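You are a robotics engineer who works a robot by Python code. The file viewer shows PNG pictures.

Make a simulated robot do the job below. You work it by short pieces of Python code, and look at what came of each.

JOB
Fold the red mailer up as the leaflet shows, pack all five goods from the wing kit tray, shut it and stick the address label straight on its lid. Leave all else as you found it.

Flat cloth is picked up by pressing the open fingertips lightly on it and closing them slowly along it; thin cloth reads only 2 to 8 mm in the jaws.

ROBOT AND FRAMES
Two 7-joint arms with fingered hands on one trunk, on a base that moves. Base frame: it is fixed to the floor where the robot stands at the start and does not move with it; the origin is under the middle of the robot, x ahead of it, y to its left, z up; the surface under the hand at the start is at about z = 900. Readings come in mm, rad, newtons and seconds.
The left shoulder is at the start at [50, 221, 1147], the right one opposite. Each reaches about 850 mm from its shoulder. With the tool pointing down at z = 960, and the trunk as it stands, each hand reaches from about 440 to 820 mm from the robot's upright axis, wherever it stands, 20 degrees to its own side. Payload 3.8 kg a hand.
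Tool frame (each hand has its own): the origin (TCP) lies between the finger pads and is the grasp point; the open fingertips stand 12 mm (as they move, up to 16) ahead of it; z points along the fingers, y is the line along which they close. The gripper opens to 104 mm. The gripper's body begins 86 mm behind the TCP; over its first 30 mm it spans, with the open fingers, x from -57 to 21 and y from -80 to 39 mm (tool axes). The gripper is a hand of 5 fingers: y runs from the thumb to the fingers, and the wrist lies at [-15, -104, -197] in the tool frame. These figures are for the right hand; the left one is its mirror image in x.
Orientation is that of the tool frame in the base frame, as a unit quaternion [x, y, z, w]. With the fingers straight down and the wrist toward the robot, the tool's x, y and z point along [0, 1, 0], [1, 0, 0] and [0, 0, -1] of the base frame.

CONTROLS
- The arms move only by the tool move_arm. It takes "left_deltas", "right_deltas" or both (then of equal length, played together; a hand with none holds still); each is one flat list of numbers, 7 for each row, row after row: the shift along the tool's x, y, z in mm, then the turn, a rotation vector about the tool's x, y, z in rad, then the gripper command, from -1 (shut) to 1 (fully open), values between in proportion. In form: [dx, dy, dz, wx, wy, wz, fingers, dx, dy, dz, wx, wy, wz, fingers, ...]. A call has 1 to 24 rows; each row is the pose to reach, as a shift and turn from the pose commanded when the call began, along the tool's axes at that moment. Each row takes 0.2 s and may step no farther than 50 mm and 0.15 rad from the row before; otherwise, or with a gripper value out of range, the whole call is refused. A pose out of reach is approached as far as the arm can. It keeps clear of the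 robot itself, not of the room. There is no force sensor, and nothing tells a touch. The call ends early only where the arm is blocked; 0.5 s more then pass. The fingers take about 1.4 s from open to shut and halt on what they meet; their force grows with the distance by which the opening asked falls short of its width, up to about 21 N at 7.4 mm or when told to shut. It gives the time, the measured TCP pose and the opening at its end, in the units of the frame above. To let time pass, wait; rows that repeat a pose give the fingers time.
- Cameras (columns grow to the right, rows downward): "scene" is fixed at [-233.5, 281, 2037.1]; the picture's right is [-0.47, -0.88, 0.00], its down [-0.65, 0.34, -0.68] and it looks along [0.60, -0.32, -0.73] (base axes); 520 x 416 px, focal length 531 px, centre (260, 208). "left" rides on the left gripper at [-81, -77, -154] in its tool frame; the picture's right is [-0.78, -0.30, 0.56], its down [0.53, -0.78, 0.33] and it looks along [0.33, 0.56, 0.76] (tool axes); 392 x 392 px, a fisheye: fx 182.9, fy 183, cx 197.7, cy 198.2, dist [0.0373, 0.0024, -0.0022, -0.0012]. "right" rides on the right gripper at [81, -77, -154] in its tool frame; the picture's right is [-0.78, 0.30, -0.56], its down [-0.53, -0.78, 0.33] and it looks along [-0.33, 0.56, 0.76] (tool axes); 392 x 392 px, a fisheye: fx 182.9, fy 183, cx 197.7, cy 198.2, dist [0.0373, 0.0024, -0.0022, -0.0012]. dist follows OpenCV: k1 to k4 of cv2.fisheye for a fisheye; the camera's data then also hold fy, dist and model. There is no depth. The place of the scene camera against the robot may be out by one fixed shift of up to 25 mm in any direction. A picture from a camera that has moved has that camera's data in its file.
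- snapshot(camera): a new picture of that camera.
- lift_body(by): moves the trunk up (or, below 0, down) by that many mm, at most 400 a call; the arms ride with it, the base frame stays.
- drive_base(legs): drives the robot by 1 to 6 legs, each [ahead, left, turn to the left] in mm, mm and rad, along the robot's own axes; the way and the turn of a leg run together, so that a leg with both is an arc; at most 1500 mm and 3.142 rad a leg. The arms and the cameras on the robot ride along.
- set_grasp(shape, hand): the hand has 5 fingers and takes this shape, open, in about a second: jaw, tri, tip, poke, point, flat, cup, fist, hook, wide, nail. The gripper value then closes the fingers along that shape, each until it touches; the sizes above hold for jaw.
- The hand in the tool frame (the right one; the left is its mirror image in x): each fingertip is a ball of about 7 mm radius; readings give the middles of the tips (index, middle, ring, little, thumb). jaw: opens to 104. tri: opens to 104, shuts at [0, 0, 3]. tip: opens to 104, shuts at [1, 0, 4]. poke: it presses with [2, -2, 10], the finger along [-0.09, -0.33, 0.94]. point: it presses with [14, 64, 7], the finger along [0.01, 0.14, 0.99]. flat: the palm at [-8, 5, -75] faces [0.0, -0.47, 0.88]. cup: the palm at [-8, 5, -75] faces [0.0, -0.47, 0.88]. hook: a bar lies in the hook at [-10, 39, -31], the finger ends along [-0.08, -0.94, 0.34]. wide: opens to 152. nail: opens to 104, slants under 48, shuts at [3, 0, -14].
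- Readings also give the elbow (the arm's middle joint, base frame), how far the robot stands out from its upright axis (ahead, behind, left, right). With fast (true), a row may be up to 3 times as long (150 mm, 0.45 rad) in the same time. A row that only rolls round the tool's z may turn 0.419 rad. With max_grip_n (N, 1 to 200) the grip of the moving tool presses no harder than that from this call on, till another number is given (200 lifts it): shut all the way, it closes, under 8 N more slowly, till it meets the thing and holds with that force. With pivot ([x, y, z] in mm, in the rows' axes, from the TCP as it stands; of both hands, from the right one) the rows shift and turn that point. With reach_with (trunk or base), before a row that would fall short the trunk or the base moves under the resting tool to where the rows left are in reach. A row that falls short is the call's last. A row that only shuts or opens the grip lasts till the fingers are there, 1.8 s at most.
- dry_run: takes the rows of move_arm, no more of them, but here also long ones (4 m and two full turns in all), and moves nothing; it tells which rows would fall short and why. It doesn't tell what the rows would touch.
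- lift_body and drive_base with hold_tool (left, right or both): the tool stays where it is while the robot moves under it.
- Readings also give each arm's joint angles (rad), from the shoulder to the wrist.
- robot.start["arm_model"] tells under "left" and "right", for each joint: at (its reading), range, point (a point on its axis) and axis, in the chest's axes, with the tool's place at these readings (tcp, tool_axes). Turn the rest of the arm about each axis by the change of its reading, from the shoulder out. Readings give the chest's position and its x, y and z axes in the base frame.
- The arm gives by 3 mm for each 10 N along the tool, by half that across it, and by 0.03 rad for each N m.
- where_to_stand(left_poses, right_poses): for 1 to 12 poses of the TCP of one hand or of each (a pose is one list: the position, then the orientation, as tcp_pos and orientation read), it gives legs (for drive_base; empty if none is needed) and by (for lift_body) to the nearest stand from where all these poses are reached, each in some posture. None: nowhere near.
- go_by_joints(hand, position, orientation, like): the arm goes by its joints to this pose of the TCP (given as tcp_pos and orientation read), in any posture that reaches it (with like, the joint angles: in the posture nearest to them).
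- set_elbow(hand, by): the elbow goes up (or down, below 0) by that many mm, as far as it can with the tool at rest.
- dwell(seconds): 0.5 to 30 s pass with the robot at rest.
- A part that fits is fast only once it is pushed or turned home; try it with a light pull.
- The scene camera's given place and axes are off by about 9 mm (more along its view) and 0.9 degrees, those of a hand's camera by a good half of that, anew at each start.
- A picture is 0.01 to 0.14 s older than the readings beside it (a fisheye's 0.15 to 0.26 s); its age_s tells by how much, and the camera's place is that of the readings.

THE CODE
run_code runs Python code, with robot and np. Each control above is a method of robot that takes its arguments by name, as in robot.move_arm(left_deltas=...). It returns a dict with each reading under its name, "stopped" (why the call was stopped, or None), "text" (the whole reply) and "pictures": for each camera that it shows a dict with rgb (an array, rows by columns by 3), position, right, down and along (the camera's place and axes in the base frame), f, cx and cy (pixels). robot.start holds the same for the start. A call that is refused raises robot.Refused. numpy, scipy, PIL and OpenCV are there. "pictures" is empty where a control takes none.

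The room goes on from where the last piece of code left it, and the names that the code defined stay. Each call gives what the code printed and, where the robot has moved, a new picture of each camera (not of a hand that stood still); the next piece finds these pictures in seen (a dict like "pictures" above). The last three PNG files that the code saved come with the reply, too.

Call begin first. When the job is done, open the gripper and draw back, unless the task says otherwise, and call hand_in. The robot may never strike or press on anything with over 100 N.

Request:
begin()

```text
The code runs in /workdir/runs/start0.
time_s: 0.0
left_tcp_pos: [480.1, 123.4, 1188.9]
left_orientation: [0.707, 0.707, 0.0, 0.0]
left_width: 103.5
left_shape: jaw
left_fingertips: [[-5.9, 58.0, 2.9], [11.1, 59.3, 3.8], [28.0, 60.1, -0.2], [42.8, 57.1, -19.0], [-0.2, -58.7, 1.9]]
left_joint angles: [1.714, 0.621, -0.824, 1.888, 1.145, -2.011, 0.974]
left_elbow: [301.8, 372.6, 1168.3]
right_tcp_pos: [487.0, -315.3, 1182.7]
right_orientation: [0.707, 0.707, 0.0, -0.001]
right_width: 103.8
right_shape: jaw
right_fingertips: [[6.5, 57.5, 2.9], [-10.9, 59.8, 3.3], [-27.8, 58.9, 0.0], [-43.0, 56.9, -18.5], [-0.3, -59.3, 2.1]]
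right_joint angles: [0.068, 2.124, 0.475, 1.859, -1.243, 1.166, -2.602]
right_elbow: [89.1, -459.8, 1309.4]
trunk travel left (down, up): [-225.0, 231.0]
robot x, y, heading: [2.4, 2.8, 0.0]
stands out: [563.0, 316.0, 451.0, 541.0]
chest position: [11.0, 0.0, 1151.5]
chest axes: [[0.99, 0.0, -0.1411], [0.0, 1.0, 0.0], [0.1411, 0.0, 0.99]]
at 0 s; pictures: scene, right, left
```

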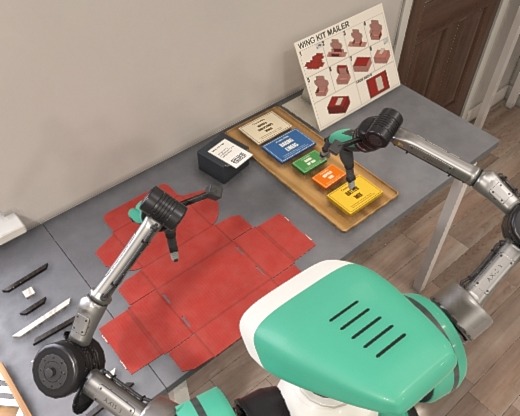

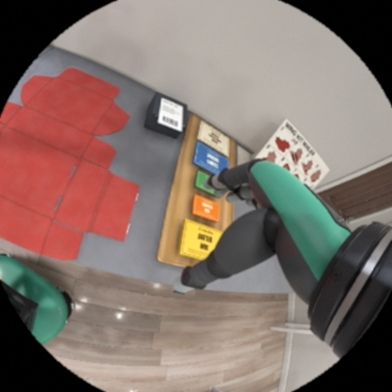

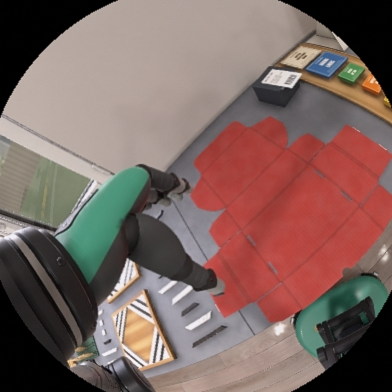

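```python
import cv2, json
from PIL import Image
S=robot.start
print(S.keys())
for k,p in S['pictures'].items():
    print(k,{a:(b if a!='rgb' else b.shape) for a,b in p.items()})
print(json.dumps(S['arm_model'],default=str)[:3000])
def up(img,name,box=None,s=3):
    if box is not None:
        img=img[box[1]:box[3],box[0]:box[2]]
    im=cv2.resize(img,None,fx=s,fy=s,interpolation=cv2.INTER_CUBIC)
    Image.fromarray(im).save(name)
up(S['pictures']['scene']['rgb'],'a.png',s=3)
up(S['pictures']['scene']['rgb'],'b.png',(280,0,420,140),s=8)
up(S['pictures']['left']['rgb'],'c.png',s=3)
```

```text
dict_keys(['stopped', 'text', 'time_s', 'left_tcp_pos', 'left_orientation', 'left_width', 'left_shape', 'left_fingertips', 'left_joint angles', 'left_elbow', 'right_tcp_pos', 'right_orientation', 'right_width', 'right_shape', 'right_fingertips', 'right_joint angles', 'right_elbow', 'trunk travel left (down, up)', 'robot x, y, heading', 'stands out', 'chest position', 'chest axes', 'pictures', 'arm_model'])
scene {'position': array([-233.5,  281. , 2037.1]), 'right': array([-0.4684, -0.8835,  0.    ]), 'down': array([-0.6462,  0.3426, -0.6819]), 'along': array([ 0.6025, -0.3194, -0.7314]), 'f': 531.0, 'cx': 260.0, 'cy': 208.0, 'age_s': 0.035, 'rgb': (416, 520, 3)}
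right {'position': array([ 411.1, -233. , 1336.4]), 'right': array([ 0.2969, -0.7754,  0.5572]), 'down': array([-0.7763, -0.5359, -0.332 ]), 'along': array([ 0.556 , -0.334 , -0.7611]), 'f': 182.9, 'cx': 197.7, 'cy': 198.2, 'fy': 183.0, 'dist': array([ 0.0373,  0.0024, -0.0022, -0.0012]), 'model': 'fisheye', 'age_s': 0.177, 'rgb': (392, 392, 3)}
left {'position': array([ 403.8,   42.3, 1341.3]), 'right': array([-0.2948, -0.7763, -0.5572]), 'down': array([-0.777 ,  0.5341, -0.3331]), 'along': array([ 0.5561,  0.3347, -0.7607]), 'f': 182.9, 'cx': 197.7, 'cy': 198.2, 'fy': 183.0, 'dist': array([ 0.0373,  0.0024, -0.0022, -0.0012]), 'model': 'fisheye', 'age_s': 0.208, 'rgb': (392, 392, 3)}
{"left": {"at": [1.71479, 0.62081, -0.82432, 1.88827, 1.14529, -2.0101, 0.97459], "range": [[-1.15192, 2.96706], [-0.40143, 2.56563], [-2.56563, 2.56563], [0.03491, 2.51327], [-2.86234, 2.86234], [-2.00713, 2.00713], [-3.00197, 3.00197]], "point": [[39.7, 152.1, 0.2], [39.7, 221.2, 0.2], [110.2, 272.1, 10.5], [284.4, 373.4, 56.0], [316.0, 305.6, 135.4], [328.8, 138.6, 282.6], [367.8, 138.6, 243.8]], "axis": [[0.0, -1.0, 0.0], [-0.1437, 0.0, 0.9896], [-0.805, -0.5817, -0.1169], [0.4964, -0.5524, -0.6697], [-0.0574, 0.7489, -0.6602], [-0.5841, -0.5615, -0.5861], [-0.7084, 0.0001, 0.7058]], "slides": [false, false, false, false, false, false, false], "tcp": [460.0, 123.6, 102.1], "tool_axes": [[0.0, 1.0, -0.0001], [0.99, 0.0, 0.141], [0.141, -0.0001, -0.99]]}, "right": {"at": [0.06737, 2.12424, 0.47421, 1.85825, -1.24337, 1.16571, -2.60298], "range": [[-1.15192, 2.96706], [-0.40143, 2.56563], [-2.56563, 2.56563], [0.03491, 2.51327], [-2.86234, 2.86234], [-2.00713, 2.00713], [-3.00197, 3.00197]], "point": [[39.7, -152.0, 0.2], [39.7, -221.0, 0.2], [36.6, -295.6, 46.2], [54.8, -462.4, 166.6], [148.8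, -435.0, 214.7], [335.2, -329.9, 277.3], [374.2, -329.9, 238.5]], "axis": [[0.0, -1.0, 0.0], [-0.9977, 0.0, -0.0675], [-0.0355, -0.8507, 0.5244], [-0.5068, 0.4676, 0.7243], [0.8361, 0.4714, 0.2807], [-0.362, 0.8584, -0.3634], [0.7084, 0.0, -0.7058]], "slides": [false, false, false, false, false, false, false], "tcp": [466.4, -314.9, 96.8], "tool_axes": [[0.0001, 1.0, 0.0001], [0.99, -0.0001, 0.141], [0.141, 0.0, -0.99]]}}
at 0 s; pictures: a.png, b.png, c.png
```

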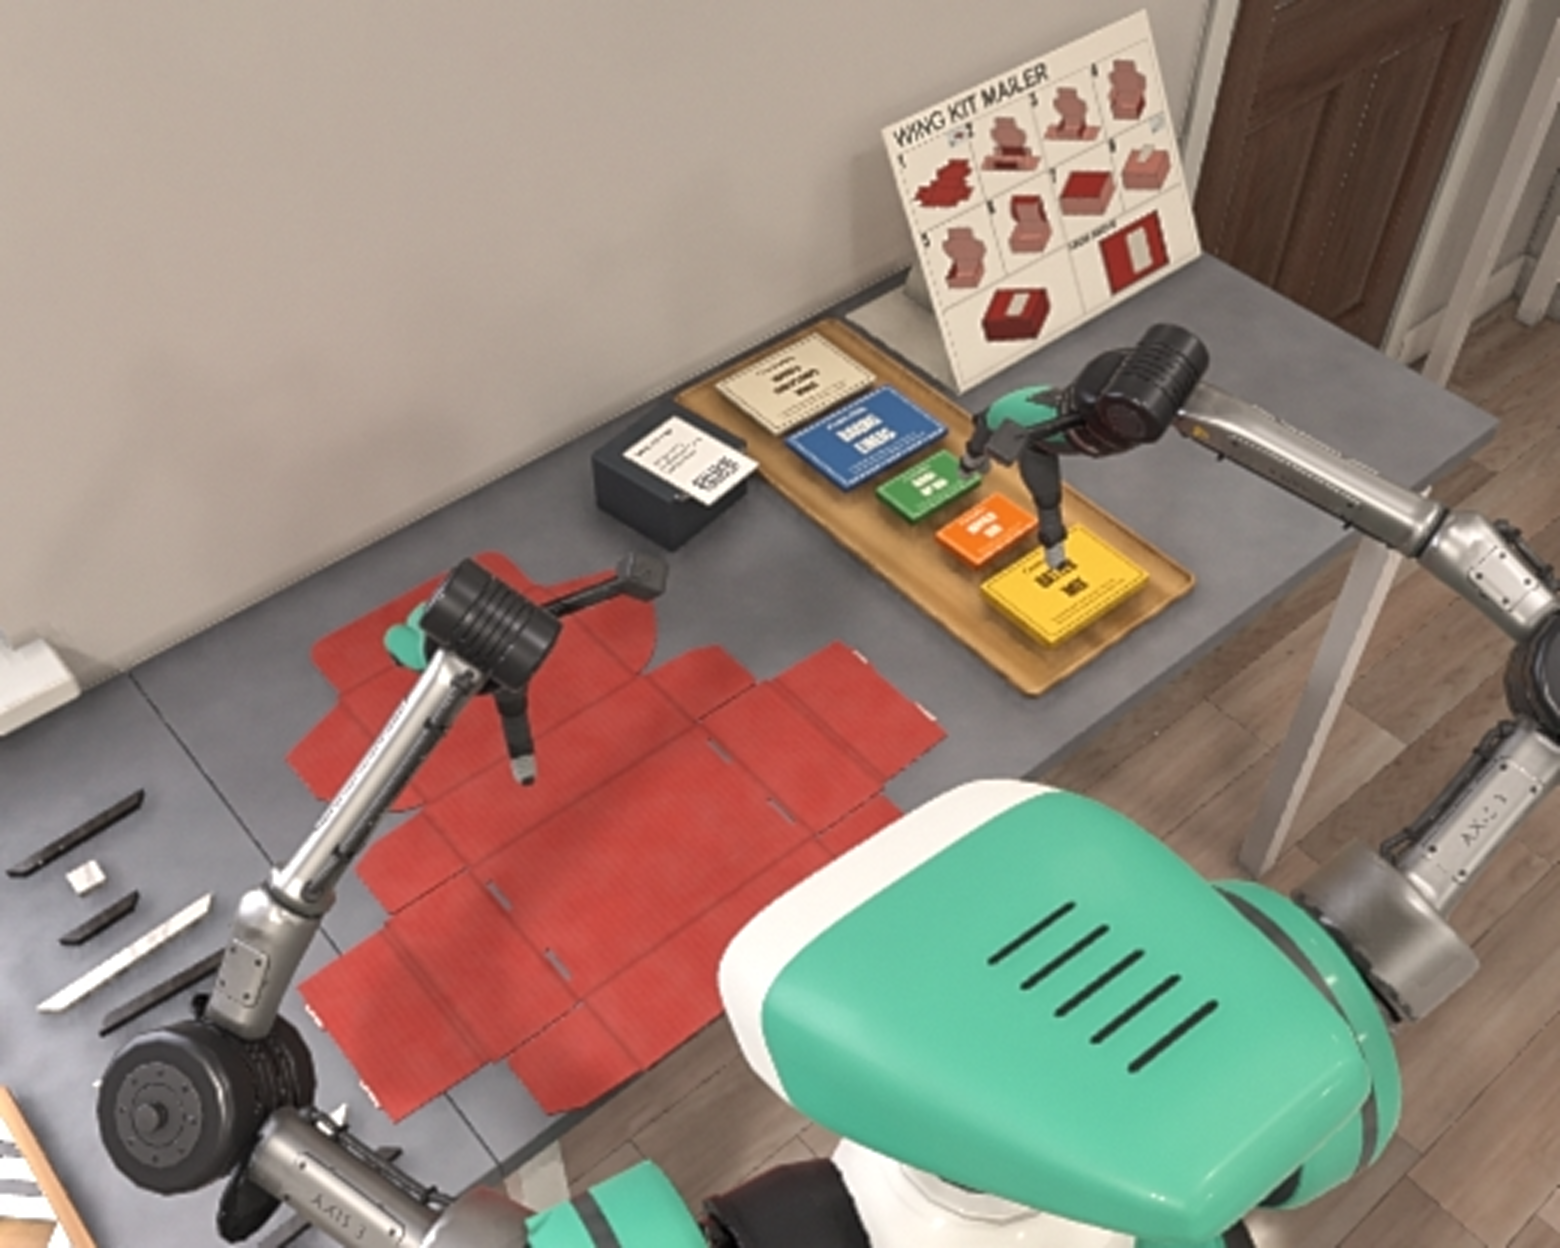

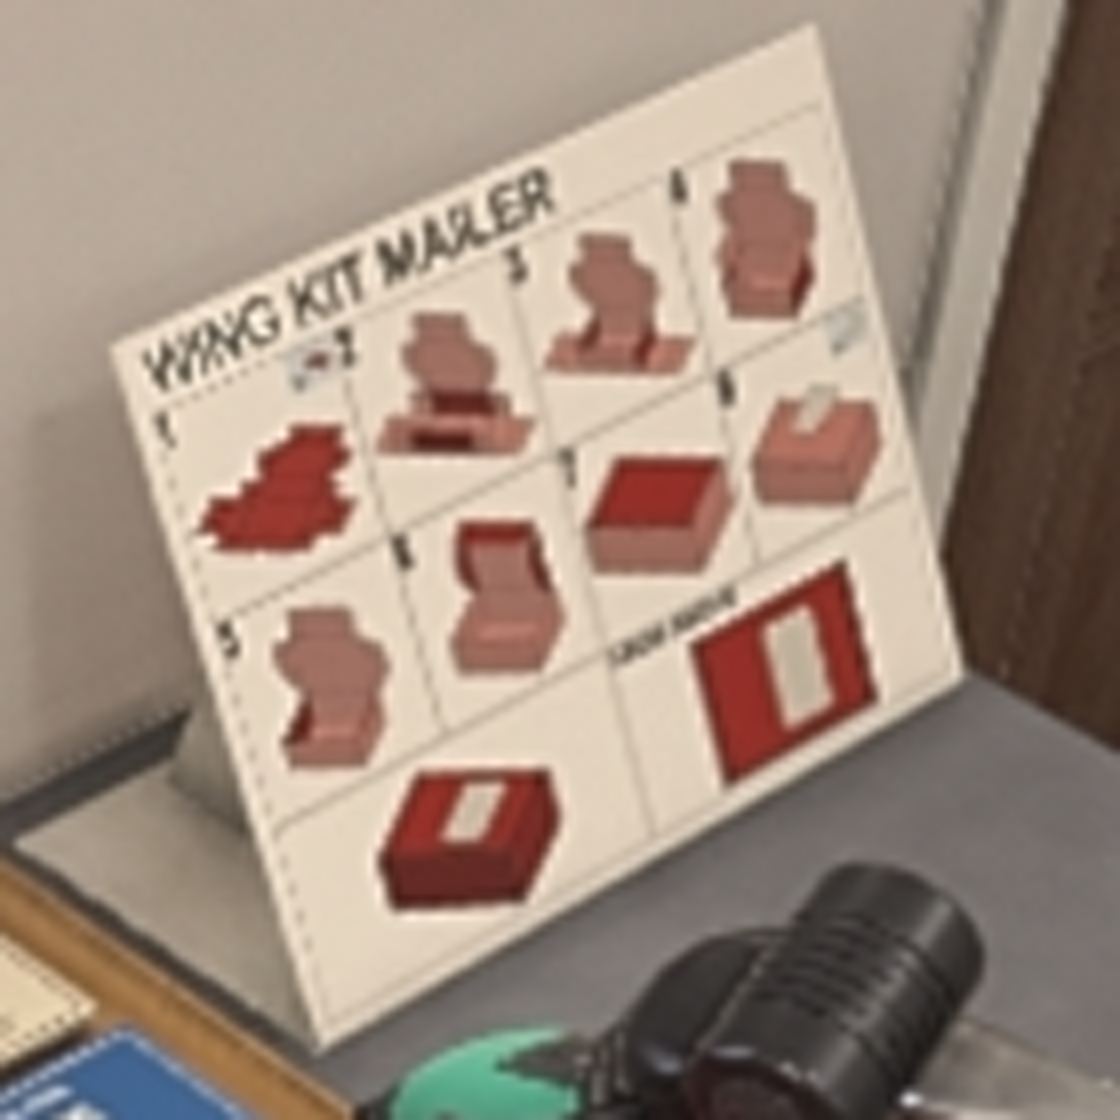

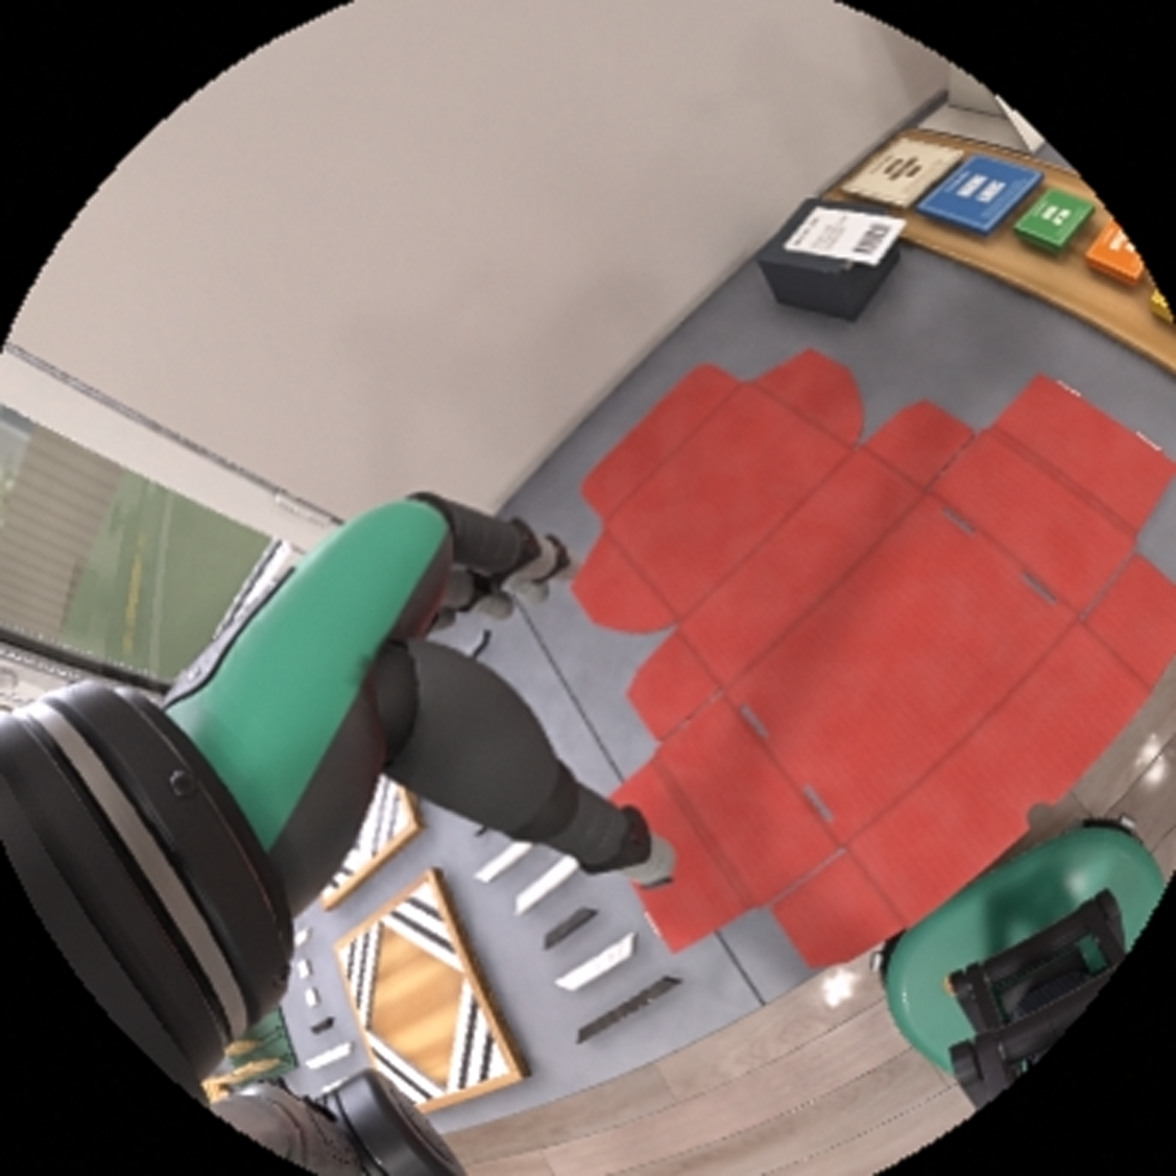

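```python
from scipy.spatial.transform import Rotation as Rot
np.set_printoptions(precision=2,suppress=True,linewidth=160)
def proj(p,P):
    P=np.asarray(P,float); d=P-p['position']
    x=d@p['right']; y=d@p['down']; z=d@p['along']
    if p.get('model')=='fisheye':
        r=np.hypot(x,y); th=np.arctan2(r,z); k=p['dist']
        td=th*(1+k[0]*th**2+k[1]*th**4+k[2]*th**6+k[3]*th**8)
        s=td/np.maximum(r,1e-9)
        u=p['cx']+p['f']*x*s; v=p['cy']+p['fy']*y*s
        bad=th>1.45
    else:
        u=p['cx']+p['f']*x/z; v=p['cy']+p['f']*y/z; bad=z<=0
    u=np.where(bad,-1e4,u); v=np.where(bad,-1e4,v)
    return np.stack([u,v],-1)
def ray(p,u,v):
    if p.get('model')=='fisheye':
        x=(u-p['cx'])/p['f']; y=(v-p['cy'])/p['fy']; td=np.hypot(x,y); th=td; k=p['dist']
        for i in range(20):
            th=td/(1+k[0]*th**2+k[1]*th**4+k[2]*th**6+k[3]*th**8)
        s=np.sin(th)/max(td,1e-9)
        d=x*s*p['right']+y*s*p['down']+np.cos(th)*p['along']
    else:
        d=(u-p['cx'])/p['f']*p['right']+(v-p['cy'])/p['f']*p['down']+p['along']
    return d/np.linalg.norm(d)
def hit(p,u,v,z=900):
    d=ray(p,u,v); t=(z-p['position'][2])/d[2]; return p['position']+t*d
def tri(obs):
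    A=np.zeros((3,3));b=np.zeros(3)
    for p,u,v in obs:
        d=ray(p,u,v); M=np.eye(3)-np.outer(d,d); A+=M; b+=M@p['position']
    X=np.linalg.solve(A,b)
    return X,[float(np.linalg.norm(proj(p,X)-[u,v])) for p,u,v in obs]
def ortho(p,name=None,z=900,xr=(200,900),yr=(-600,500),s=1.3,grid=50):
    # picture: up=+x, left=+y
    xs=xr[1]-np.arange(int((xr[1]-xr[0])*s))/s; ys=yr[1]-np.arange(int((yr[1]-yr[0])*s))/s
    X,Y=np.meshgrid(xs,ys,indexing='ij'); P=np.stack([X,Y,np.full_like(X,z)],-1)
    uv=proj(p,P).astype(np.float32)
    im=cv2.remap(p['rgb'],uv[...,0],uv[...,1],cv2.INTER_CUBIC)
    im=np.ascontiguousarray(im)
    if grid:
        ov=im.copy()
        for x in range(int(np.ceil(xr[0]/grid))*grid,int(xr[1]),grid):
            r=int(round((xr[1]-x)*s)); cv2.line(ov,(0,r),(im.shape[1],r),(0,255,255),1); cv2.putText(im,str(x),(2,r-2),0,0.45,(255,255,0),1);cv2.putText(ov,str(x),(2,r-2),0,0.45,(255,255,0),1)
        for y in range(int(np.ceil(yr[0]/grid))*grid,int(yr[1]),grid):
            c=int(round((yr[1]-y)*s)); cv2.line(ov,(c,0),(c,im.shape[0]),(0,255,255),1); cv2.putText(im,str(y),(c+2,12),0,0.45,(255,255,0),1);cv2.putText(ov,str(y),(c+2,12),0,0.45,(255,255,0),1)
        im=cv2.addWeighted(im,0.72,ov,0.28,0)
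    if name: Image.fromarray(im).save(name)
    return im
ortho(S['pictures']['scene'],'a.png');ortho(S['pictures']['left'],'b.png');ortho(S['pictures']['right'],'c.png');
```

```text
at 0 s; pictures: a.png, b.png, c.png
```

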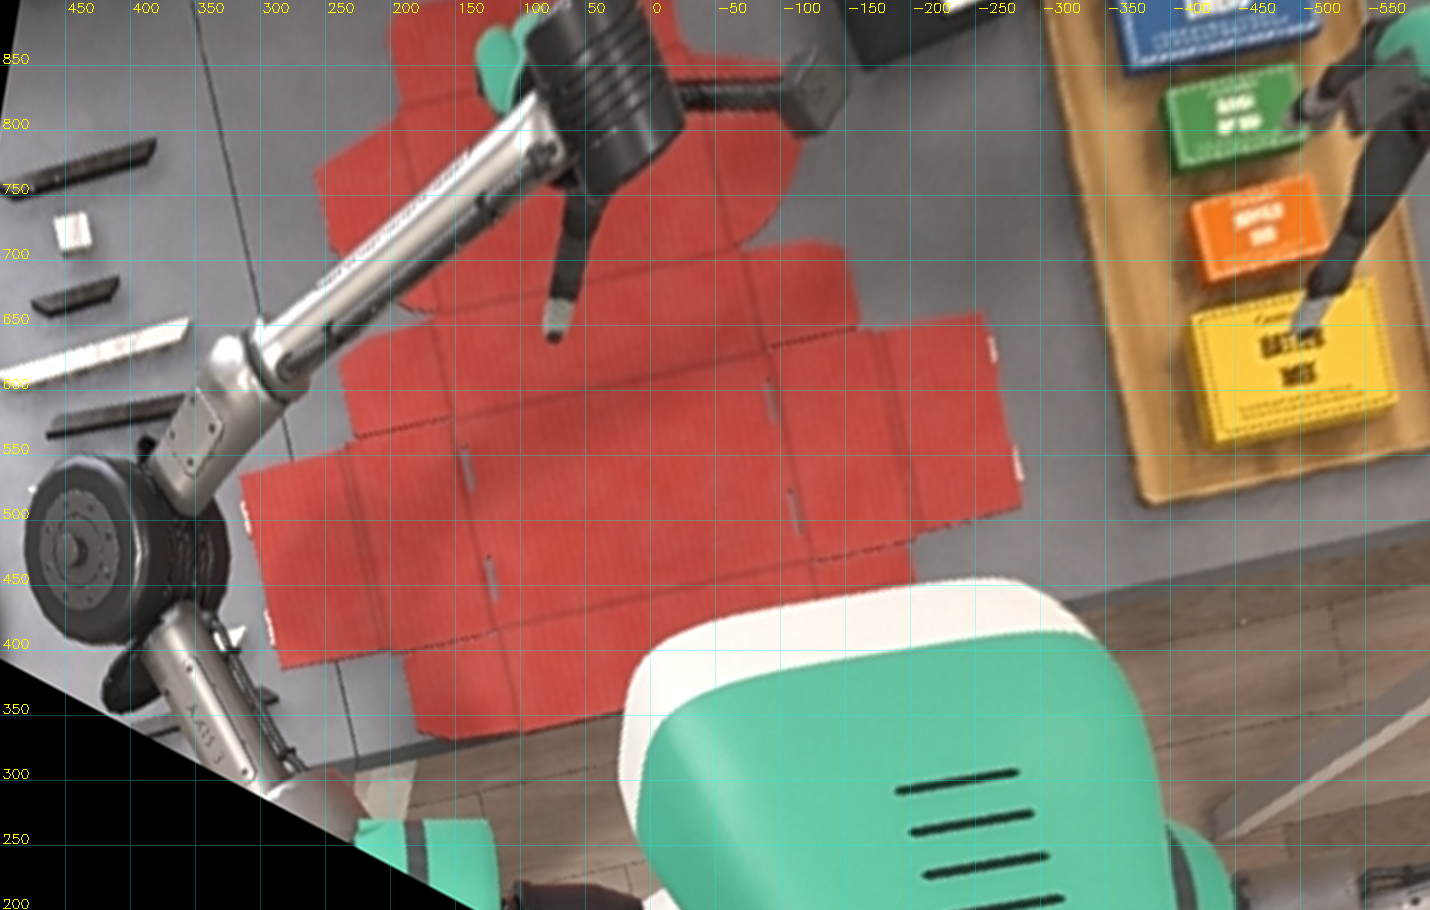

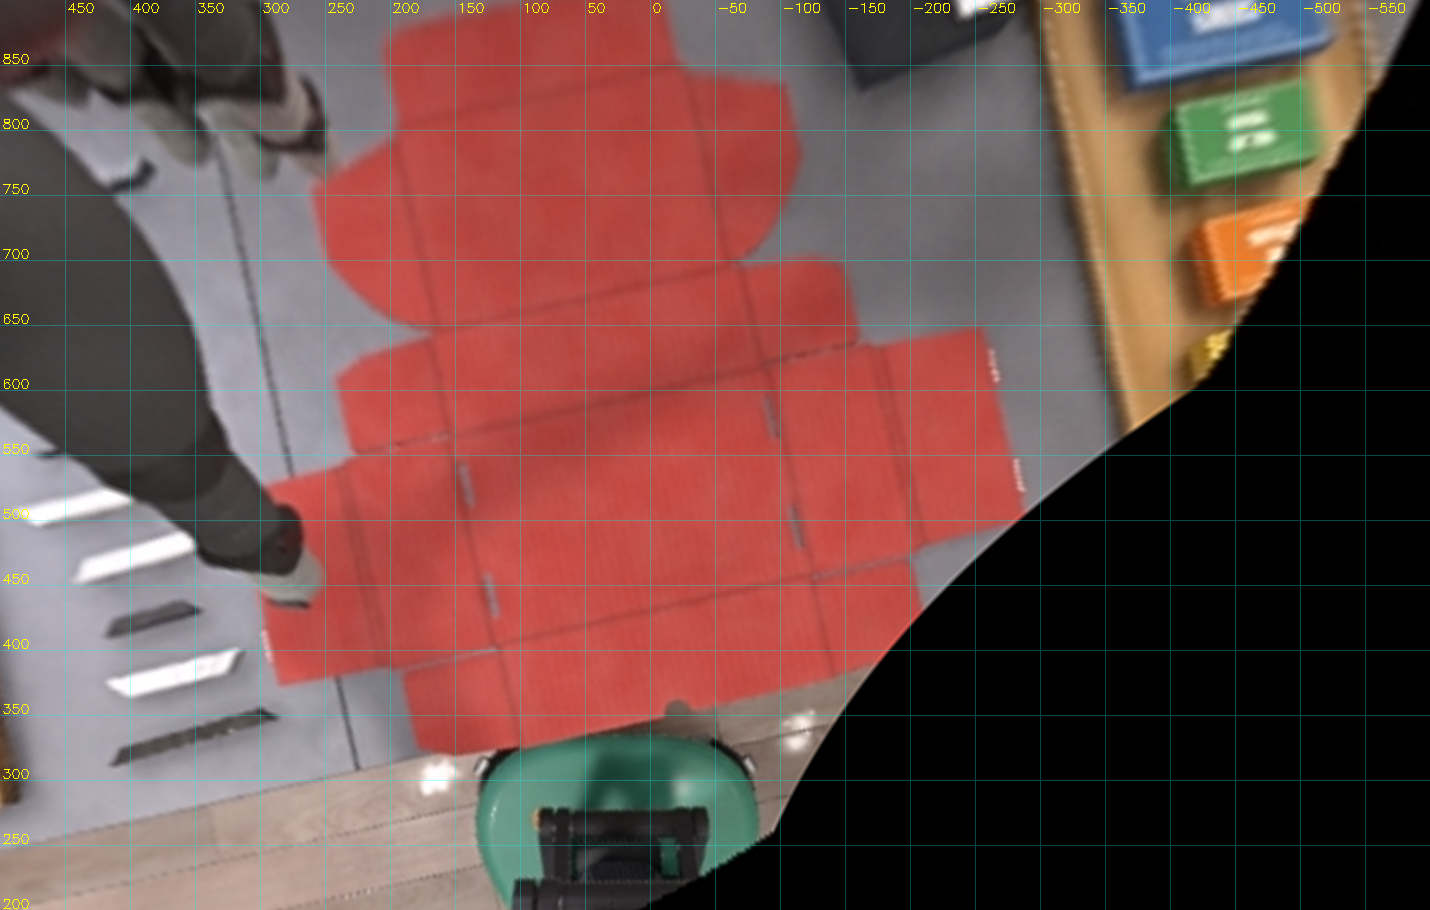

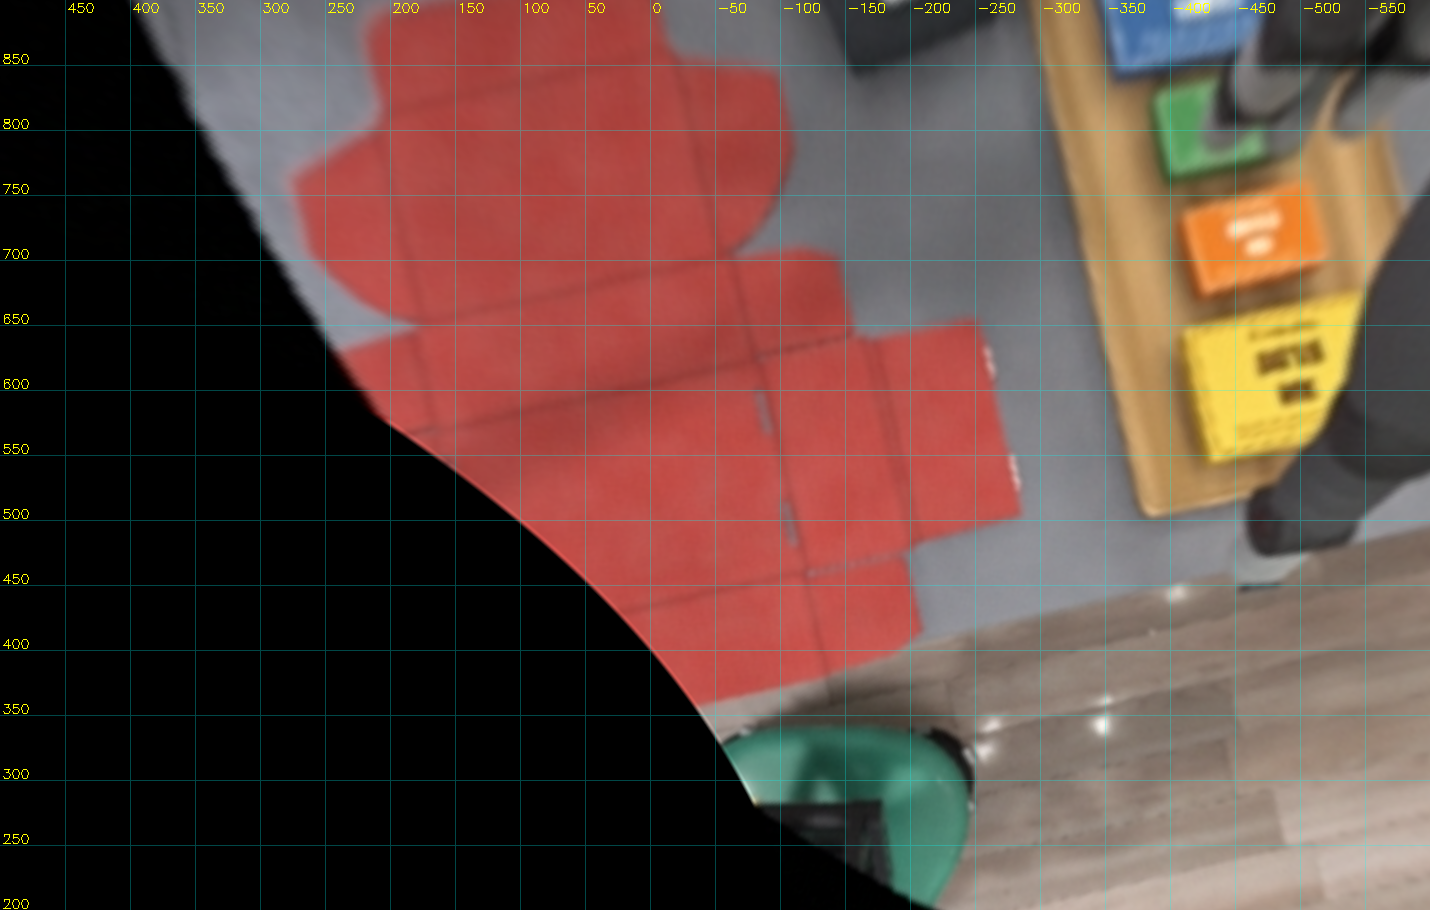

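```python
sc=S['pictures']['scene']
for n,(u,v) in dict(lBL=(320,130),lBR=(400,85),corner=(499,139),wallL=(44,225),edge=(167,391)).items():
    print(n,hit(sc,u,v))
R_=S['pictures']['right']; L_=S['pictures']['left']
print(tri([(sc,294,43),(R_,288,119)]))
ortho(sc,'a.png',xr=(250,1300),yr=(-1100,500),s=0.9,grid=100);
up(R_['rgb'],'b.png',s=3)
```

```text
lBL [ 927.49 -564.85  900.  ]
lBR [1013.14 -971.61  900.  ]
corner [  607.92 -1066.23   900.  ]
wallL [932.46 357.93 900.  ]
edge [309.91 226.18 900.  ]
(array([1051.05, -522.95, 1174.46]), [0.7669883249665421, 0.6677260065998828])
at 0 s; pictures: a.png, b.png
```

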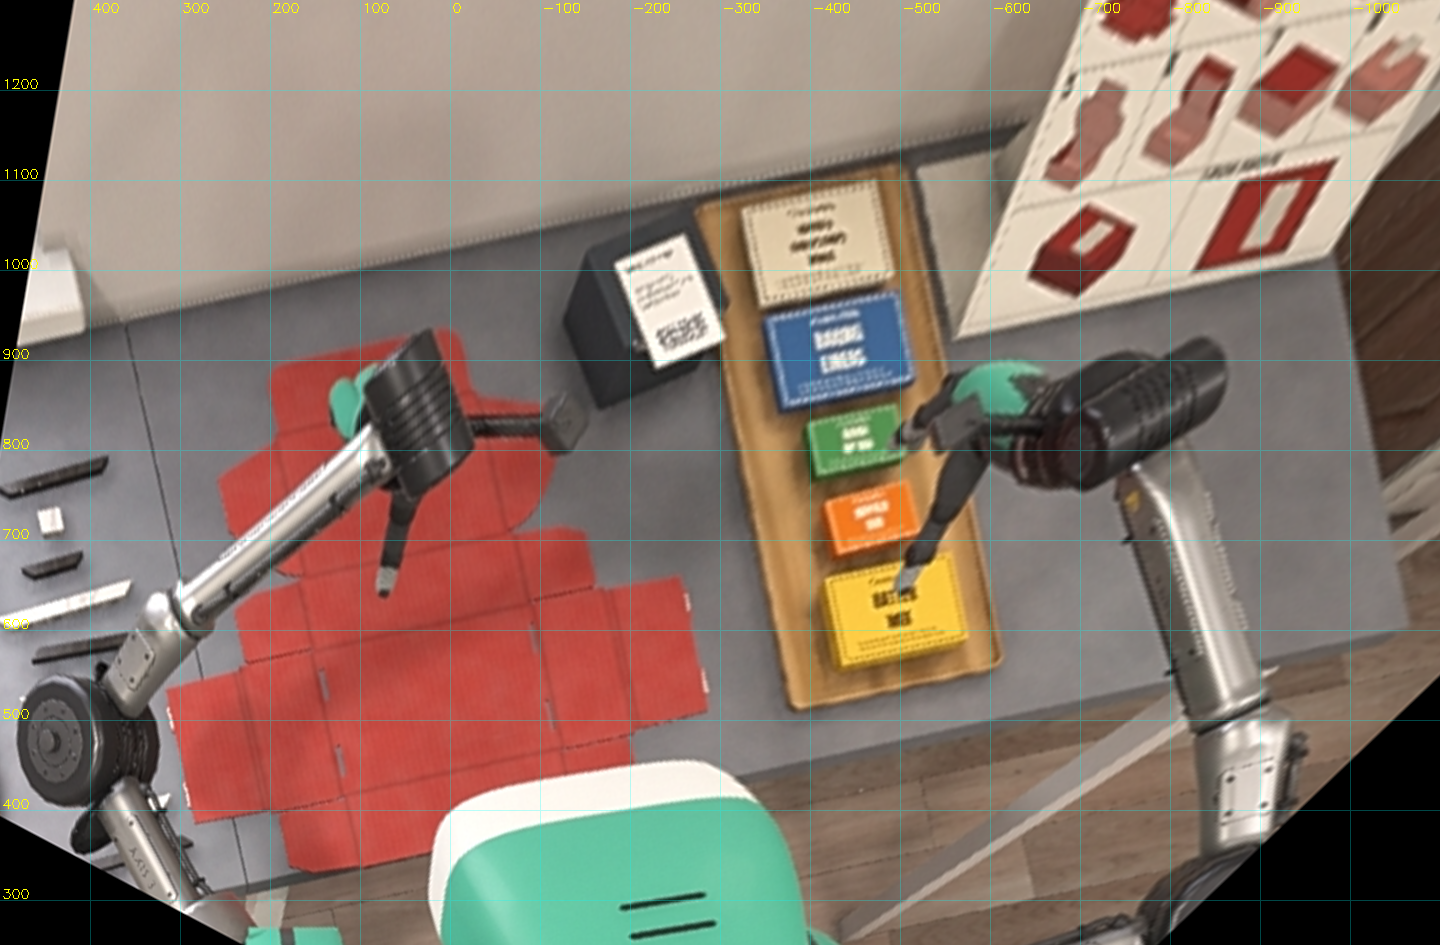

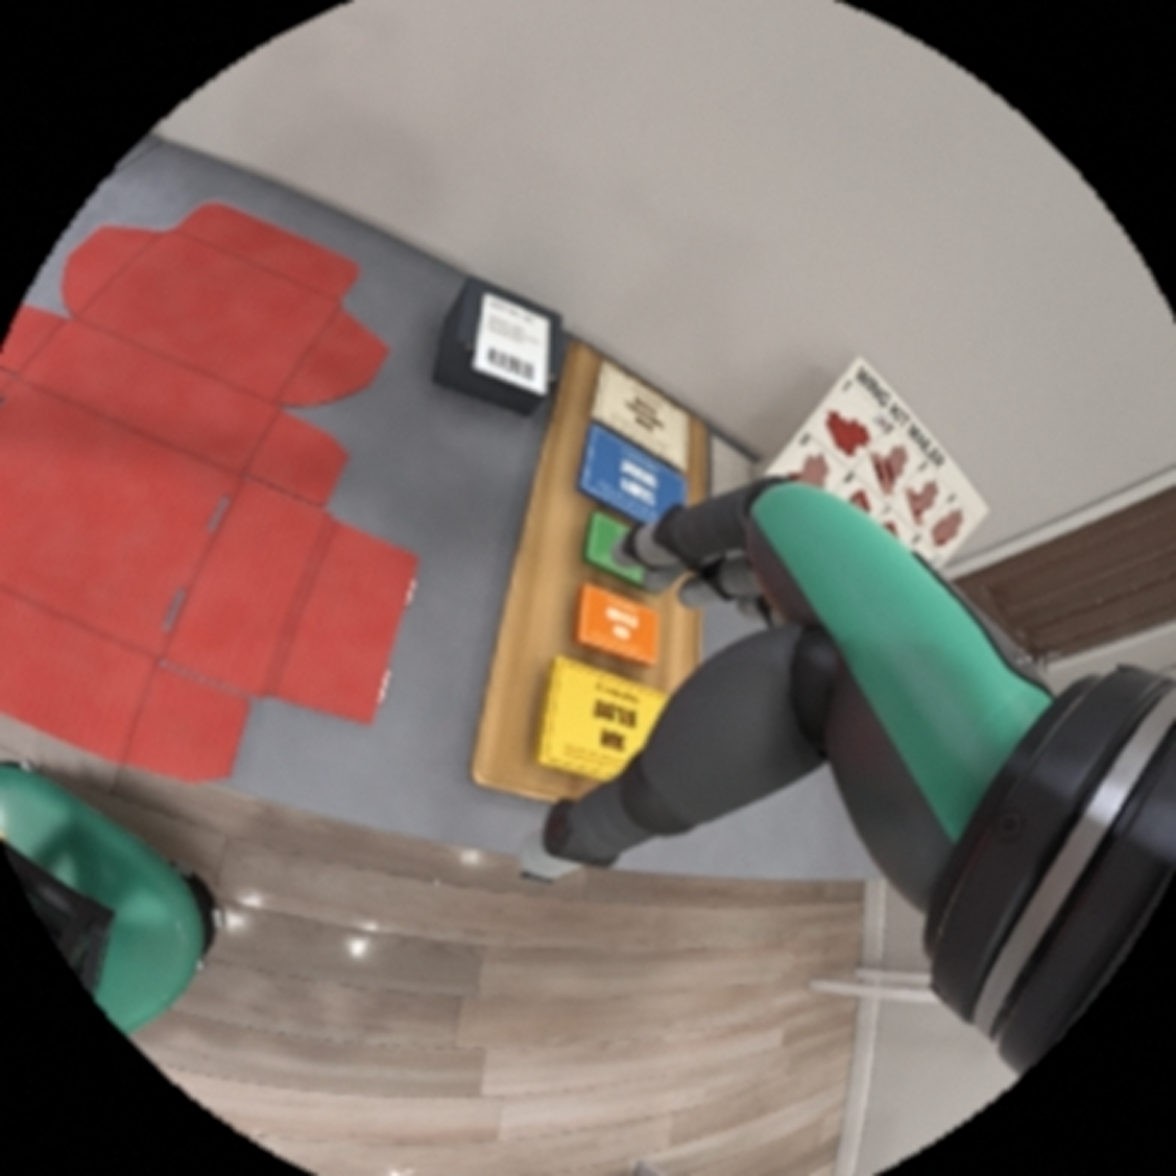

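```python
from scipy.spatial.transform import Slerp
ST={'r':S}
CMD={}; GR={'left':1.0,'right':1.0}
def meas(h,r=None):
    r=r or ST['r']
    return np.array(r[h+'_tcp_pos'],float),Rot.from_quat(r[h+'_orientation']).as_matrix()
def sync(h=None):
    for k in ([h] if h else ['left','right']): CMD[k]=meas(k)
sync()
def upd(r):
    ST['r']={**ST['r'],**{k:v for k,v in r.items()}}
    return r
def interp(a,b,step=40,astep=0.12,n=None):
    pa,Ra=a;pb,Rb=b
    rv=Rot.from_matrix(Ra.T@Rb).as_rotvec()
    if n is None: n=max(1,int(np.ceil(np.linalg.norm(pb-pa)/step)),int(np.ceil(np.linalg.norm(rv)/astep)))
    return [(pa+(pb-pa)*i/n,Ra@Rot.from_rotvec(rv*i/n).as_matrix()) for i in range(1,n+1)]
def rows(h,poses,grips,base=None):
    p0,R0=base or CMD[h]; out=[]
    for (p,R),g in zip(poses,grips):
        out+=list(R0.T@(p-p0))+list(Rot.from_matrix(R0.T@R).as_rotvec())+[float(g)]
    return [float(x) for x in out]
def report(hs=('left','right')):
    r=ST['r']
    for h in hs:
        p,R=meas(h); e=p-CMD[h][0]; er=Rot.from_matrix(R@CMD[h][1].T).as_rotvec()
        print(h,'p',p,'err',e,'rerr',np.round(er,3).tolist(),'w',r[h+'_width'],'q',np.round(r[h+'_joint angles'],2).tolist(),'el',np.round(r[h+'_elbow']).tolist())
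def play(tr,grips=None,verbose=True,**kw):
    # tr: {hand:[poses]}
    n=max(len(v) for v in tr.values()); tr={h:v+[v[-1]]*(n-len(v)) for h,v in tr.items()}
    G={}
    for h in tr:
        g=(grips or {}).get(h,GR[h])
        G[h]=list(g)+[g[-1]]*(n-len(g)) if hasattr(g,'__len__') else [g]*n
    i=0;ok=True
    while i<n:
        j=min(n,i+24)
        # keep the turn in one call under 2.8 rad
        for h in tr:
            for k in range(i,j):
                if np.linalg.norm(Rot.from_matrix(CMD[h][1].T@tr[h][k][1]).as_rotvec())>2.8: j=max(i+1,k);break
        a={h+'_deltas':rows(h,tr[h][i:j],G[h][i:j]) for h in tr}
        r=upd(robot.move_arm(**a,**kw))
        for h in tr: CMD[h]=tr[h][j-1]; GR[h]=G[h][j-1]
        if r['stopped'] or 'short' in r['text']:
            print('STOP',r['stopped'],'|',[l for l in r['text'].split('\n') if 'short' in l or 'block' in l])
            if verbose: report(list(tr))
            for h in tr: sync(h)
            return False
        i=j
    if verbose: report(list(tr))
    return True
def path(h,*wps,step=40,astep=0.12,start=None):
    cur=start or CMD[h]; out=[]
    for w in wps:
        if not isinstance(w,tuple): w=(np.array(w,float),cur[1])
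        w=(np.array(w[0],float),w[1])
        out+=interp(cur,w,step,astep); cur=w
    return out
def go(h,*wps,step=40,astep=0.12,g=None,**kw):
    return play({h:path(h,*wps,step=step,astep=astep)},None if g is None else {h:g},**kw)
def grip(h,g,**kw):
    return play({h:[CMD[h]]},{h:g},**kw)
def wg(w): return float(np.clip(w/104*2-1,-1,1))
def quat(R): return Rot.from_matrix(R).as_quat().tolist()
def dry(h,*wps):
    ps=[(np.array(w[0],float),w[1]) for w in wps]
    r=robot.dry_run(**{h+'_deltas':rows(h,ps,[GR[h]]*len(ps))})
    print(r['text']); return r
RD=np.array([[0,1,0],[1,0,0],[0,0,-1.]]).T
def Rx(a): return Rot.from_euler('x',a,degrees=True).as_matrix()
def Ry(a): return Rot.from_euler('y',a,degrees=True).as_matrix()
def Rz(a): return Rot.from_euler('z',a,degrees=True).as_matrix()
# camera in tool frame
CAM={}
for h in ['left','right']:
    p,R=meas(h); c=S['pictures'][h]
    CAM[h]=(R.T@(c['position']-p),R.T@np.stack([c['right'],c['down'],c['along']],1))
    print(CAM[h])
def lookpose(h,cpos,target,roll=0):
    cpos=np.array(cpos,float); a=np.array(target,float)-cpos; a/=np.linalg.norm(a)
    r=np.cross(a,[0,0,1.]); r/=np.linalg.norm(r); d=np.cross(a,r)
    C=np.stack([r,d,a],1)@Rz(roll); R=C@CAM[h][1].T
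    return cpos-R@CAM[h][0],R
for roll in (0,-30,30):
    P=lookpose('right',[680,-560,1230],[1030,-720,1040],roll); print(P)
    dry('right',P)
```

```text
(array([ -81.1,  -76.3, -152.4]), array([[-0.78,  0.53,  0.33],
       [-0.29, -0.78,  0.56],
       [ 0.56,  0.33,  0.76]]))
(array([  82.52,  -76.12, -153.48]), array([[-0.77, -0.54, -0.34],
       [ 0.3 , -0.78,  0.56],
       [-0.56,  0.33,  0.76]]))
(array([ 817.35, -623.57, 1114.89]), array([[ 0.26,  0.64,  0.72],
       [ 0.73, -0.62,  0.29],
       [ 0.63,  0.45, -0.63]]))
right hand would fall short: row 1 (row 1: joint 1, 7 at its end (1 is at the shoulder); short by 111.0 mm and 0.244 rad; no clear posture reaches the last pose from here; it does with the base 71.0 mm ahead and -71.0 to the left and the trunk moved by -150.0; with reach_with the robot looks for a place from which the rows are in reach)
right fingertips at the last pose, as now bent (base frame): [[858.0, -654.0, 1143.0], [855.0, -667.0, 1132.0], [847.0, -680.0, 1124.0], [829.0, -696.0, 1126.0], [780.0, -586.0, 1087.0]]
(array([ 811.96, -640.91, 1119.56]), array([[ 0.15,  0.84,  0.52],
       [ 0.96, -0.24,  0.11],
       [ 0.22,  0.49, -0.84]]))
right hand would fall short: row 1 (row 1: joint 1, 7 at its end (1 is at the shoulder); short by 211.0 mm and 0.262 rad; no clear posture reaches the last pose from here; it does with the base 200.0 mm ahead and 0.0 to the left; with reach_with the robot looks for a place from which the rows are in reach)
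right fingertips at the last pose, as now bent (base frame): [[863.0, -648.0, 1147.0], [862.0, -665.0, 1143.0], [857.0, -682.0, 1143.0], [843.0, -698.0, 1155.0], [763.0, -626.0, 1089.0]]
(array([ 826.73, -607.84, 1118.92]), array([[ 0.24,  0.4 ,  0.89],
       [ 0.33, -0.89,  0.31],
       [ 0.91,  0.22, -0.34]]))
right hand would fall short: row 1 (row 1: joint 1, 7 at its end (1 is at the shoulder); short by 61.0 mm and 0.192 rad; no clear posture reaches the last pose from here; it does with the base 71.0 mm ahead and -71.0 to the left; with reach_with the robot looks for a place from which the rows are in reach)
right fingertips at the last pose, as now bent (base frame): [[853.0, -656.0, 1137.0], [851.0, -663.0, 1121.0], [843.0, -669.0, 1107.0], [822.0, -679.0, 1099.0], [805.0, -554.0, 1105.0]]
at 0 s; pictures: scene
```

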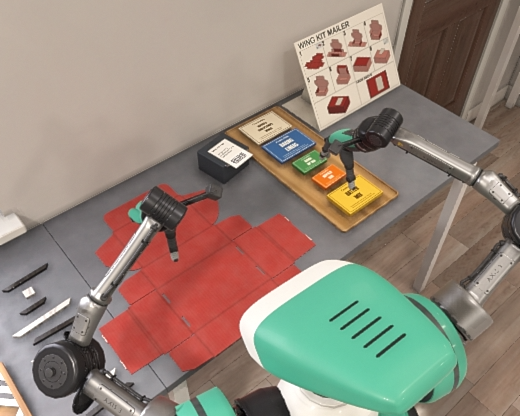

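```python
AM=S['arm_model']
def fk(h,q,pts=False):
    m=AM[h]; Rm=np.eye(3); t=np.zeros(3); P=[];A=[]
    for i in range(7):
        a=np.array(m['axis'][i]);a/=np.linalg.norm(a); c=np.array(m['point'][i])
        P.append(Rm@c+t);A.append(Rm@a)
        Ri=Rot.from_rotvec(a*(q[i]-m['at'][i])).as_matrix()
        t=t+Rm@(c-Ri@c); Rm=Rm@Ri
    p=Rm@np.array(m['tcp'])+t; R=Rm@np.array(m['tool_axes']).T
    return (p,R,np.array(P),np.array(A)) if pts else (p,R)
def chest(r=None):
    r=r or ST['r']; return np.array(r['chest position']),np.array(r['chest axes']).T
for h in AM:
    p,R,P,A=fk(h,S[h+'_joint angles'],True); c,C=chest()
    print(c+C@p, C@R, P@C.T+c)
    p,R,P,A=fk(h,np.zeros(7),True); print('zero',p,R,P,A)
r=upd(robot.drive_base(legs=[[0,0,0.21],[0,-480,0]])); print(r['text']); sync()
```

```text
[ 480.85  123.94 1187.39] [[-0.  1. -0.]
 [ 1.  0.  0.]
 [ 0. -0. -1.]] [[  50.33  152.1  1146.1 ]
 [  50.33  221.2  1146.1 ]
 [ 121.57  272.11 1146.29]
 [ 300.44  373.45 1166.62]
 [ 343.01  305.7  1240.76]
 [ 376.63  138.76 1384.72]
 [ 409.72  138.81 1340.77]]
zero [   4.65  206.16 -840.18] [[-0.   0.8 -0.6]
 [ 1.   0.  -0. ]
 [ 0.  -0.6 -0.8]] [[  39.7   152.1     0.2 ]
 [  39.7   221.2     0.2 ]
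 [  39.78  221.16  -87.36]
 [  69.32  221.11 -291.83]
 [  39.8   221.14 -396.84]
 [  39.86  221.11 -619.82]
 [  39.89  221.15 -674.84]] [[ 0. -1.  0.]
 [ 1.  0.  0.]
 [-0.  0.  1.]
 [ 0. -1.  0.]
 [-0.  0.  1.]
 [ 0. -1.  0.]
 [-0. -0.  1.]]
[ 486.18 -314.47 1181.85] [[-0.  1.  0.]
 [ 1.  0.  0.]
 [ 0.  0. -1.]] [[  50.33 -152.   1146.1 ]
 [  50.33 -221.   1146.1 ]
 [  53.72 -295.61 1192.06]
 [  88.64 -462.43 1308.69]
 [ 188.43 -434.93 1343.14]
 [ 381.66 -329.64 1378.99]
 [ 414.82 -329.6  1335.09]]
zero [   4.45 -205.97 -840.2 ] [[ 0.   0.8 -0.6]
 [ 1.  -0.   0. ]
 [-0.  -0.6 -0.8]] [[  39.7  -152.      0.2 ]
 [  39.7  -221.      0.2 ]
 [  39.73 -221.01  -87.5 ]
 [  69.3  -220.99 -291.89]
 [  39.76 -221.   -396.9 ]
 [  39.77 -220.99 -619.85]
 [  39.74 -220.97 -674.87]] [[ 0. -1.  0.]
 [-1.  0. -0.]
 [ 0.  0. -1.]
 [-0. -1. -0.]
 [ 0.  0. -1.]
 [-0. -1. -0.]
 [ 0. -0. -1.]]
time_s: 4.1
left_tcp_pos: [542.8, -243.8, 1188.0]
left_orientation: [0.629, 0.777, 0.0, 0.001]
left_width: 103.5
left_shape: jaw
left_fingertips: [[-5.9, 58.0, 2.9], [11.1, 59.3, 3.8], [28.0, 60.1, -0.2], [42.8, 57.1, -19.0], [-0.2, -58.7, 1.9]]
left_joint angles: [1.716, 0.621, -0.824, 1.888, 1.145, -2.011, 0.974]
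left_elbow: [316.6, -40.0, 1166.4]
right_tcp_pos: [641.2, -671.3, 1183.5]
right_orientation: [0.629, 0.778, -0.001, 0.0]
right_width: 103.8
right_shape: jaw
right_fingertips: [[6.5, 57.5, 2.9], [-10.9, 59.8, 3.3], [-27.8, 58.9, 0.0], [-43.0, 56.9, -18.5], [-0.3, -59.3, 2.1]]
right_joint angles: [0.068, 2.124, 0.475, 1.859, -1.243, 1.166, -2.604]
right_elbow: [283.2, -900.4, 1306.1]
trunk travel left (down, up): [-225.0, 231.0]
robot x, y, heading: [99.4, -470.8, 0.207]
stands out: [563.0, 339.0, 452.0, 539.0]
chest position: [110.1, -463.1, 1152.7]
chest axes: [[0.9681, 0.2069, -0.141], [-0.2092, 0.9779, -0.0013], [0.1376, 0.0308, 0.99]]
at 4 s; pictures: scene, right, left
```

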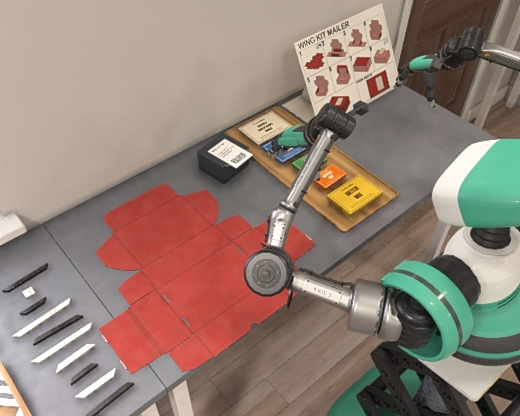

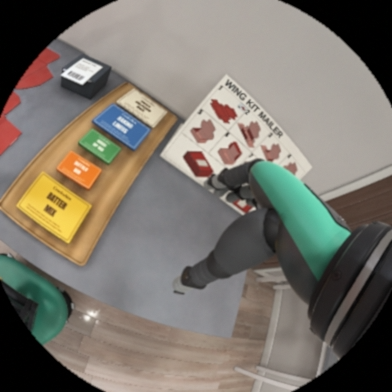

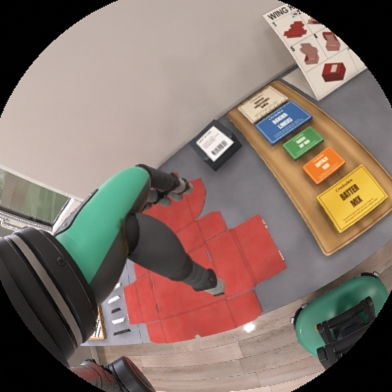

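```python
P0=dict(seen)
from scipy.optimize import least_squares
LIM={h:np.array(AM[h]['range']) for h in AM}
def ik(h,p,R,q0=None,ch=None,wq=0.02,margin=0.03):
    c,C=ch or chest(); pl=C.T@(np.array(p,float)-c); Rl=C.T@R
    q0=np.array(ST['r'][h+'_joint angles'] if q0 is None else q0,float)
    lo=LIM[h][:,0]+margin; hi=LIM[h][:,1]-margin
    q=np.clip(q0,lo+1e-3,hi-1e-3)
    def f(q):
        a,B=fk(h,q); return np.r_[(a-pl)/100,Rot.from_matrix(B@Rl.T).as_rotvec()*2,wq*(q-q0)]
    s=least_squares(f,q,bounds=(lo,hi),max_nfev=60); e=f(s.x)
    return s.x,np.linalg.norm(e[:3])*100,np.linalg.norm(e[3:6])/2
for p,a in [((790,-820,1040),-15),((760,-820,1060),-15)]:
    P=(np.array(p,float),Rz(a)@RD); print(ik('right',*P)); dry('right',P)
```

```text
(array([-0.45,  2.21,  0.36,  1.38, -1.4 ,  0.84, -2.43]), np.float64(0.018069628115233525), np.float64(3.583620420497948e-05))
every row is in reach
right fingertips at the last pose, as now bent (base frame): [[847.0, -830.0, 1036.0], [844.0, -847.0, 1035.0], [840.0, -863.0, 1039.0], [834.0, -877.0, 1058.0], [733.0, -806.0, 1037.0]]
(array([-0.28,  2.14,  0.3 ,  1.51, -1.47,  0.92, -2.38]), np.float64(0.010692131467308259), np.float64(4.2830721250968944e-05))
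every row is in reach
right fingertips at the last pose, as now bent (base frame): [[817.0, -830.0, 1056.0], [814.0, -847.0, 1055.0], [809.0, -863.0, 1059.0], [804.0, -877.0, 1078.0], [703.0, -806.0, 1057.0]]
at 4 s; pictures: scene
```

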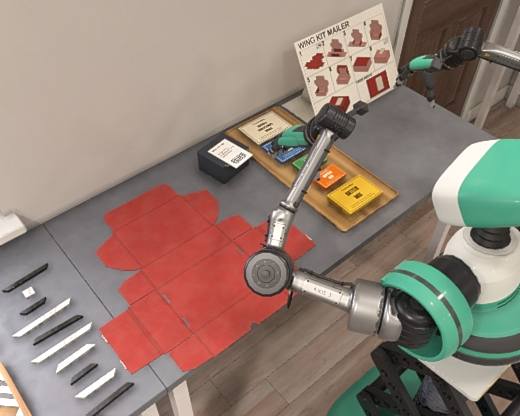

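```python
go('right',(np.array([820,-820,1040.]),Rz(-15)@RD))
def snap(c):
    r=robot.snapshot(camera=c); upd(r); return r['pictures'][c]
def planeview(p,O,a,b,w,h,s=3):
    # O top-left corner, a to the right, b downward (unit)
    U,V=np.meshgrid(np.arange(int(w*s))/s,np.arange(int(h*s))/s)
    P=np.array(O)+U[...,None]*np.array(a)+V[...,None]*np.array(b)
    uv=proj(p,P).astype(np.float32); return cv2.remap(p['rgb'],uv[...,0],uv[...,1],cv2.INTER_CUBIC)
TL=np.array([1051,-523,1174.]);BL=np.array([927,-565,900.]);BR=np.array([1013,-972,900.])
a=(BR-BL)/np.linalg.norm(BR-BL); b=(BL-TL); b-=a*(a@b); b/=np.linalg.norm(b)
pl=snap('right')
Image.fromarray(planeview(pl,TL-a*20-b*20,a,b,460,350,3)).save('a.png')
```

```text
right p [ 820.8 -820.2 1040.9] err [ 0.8 -0.2  0.9] rerr [-0.002, -0.001, 0.001] w 103.9 q [-0.6, 2.29, 0.43, 1.2, -1.29, 0.83, -2.52] el [393.0, -847.0, 1278.0]
at 6 s; pictures: scene, right, a.png
```

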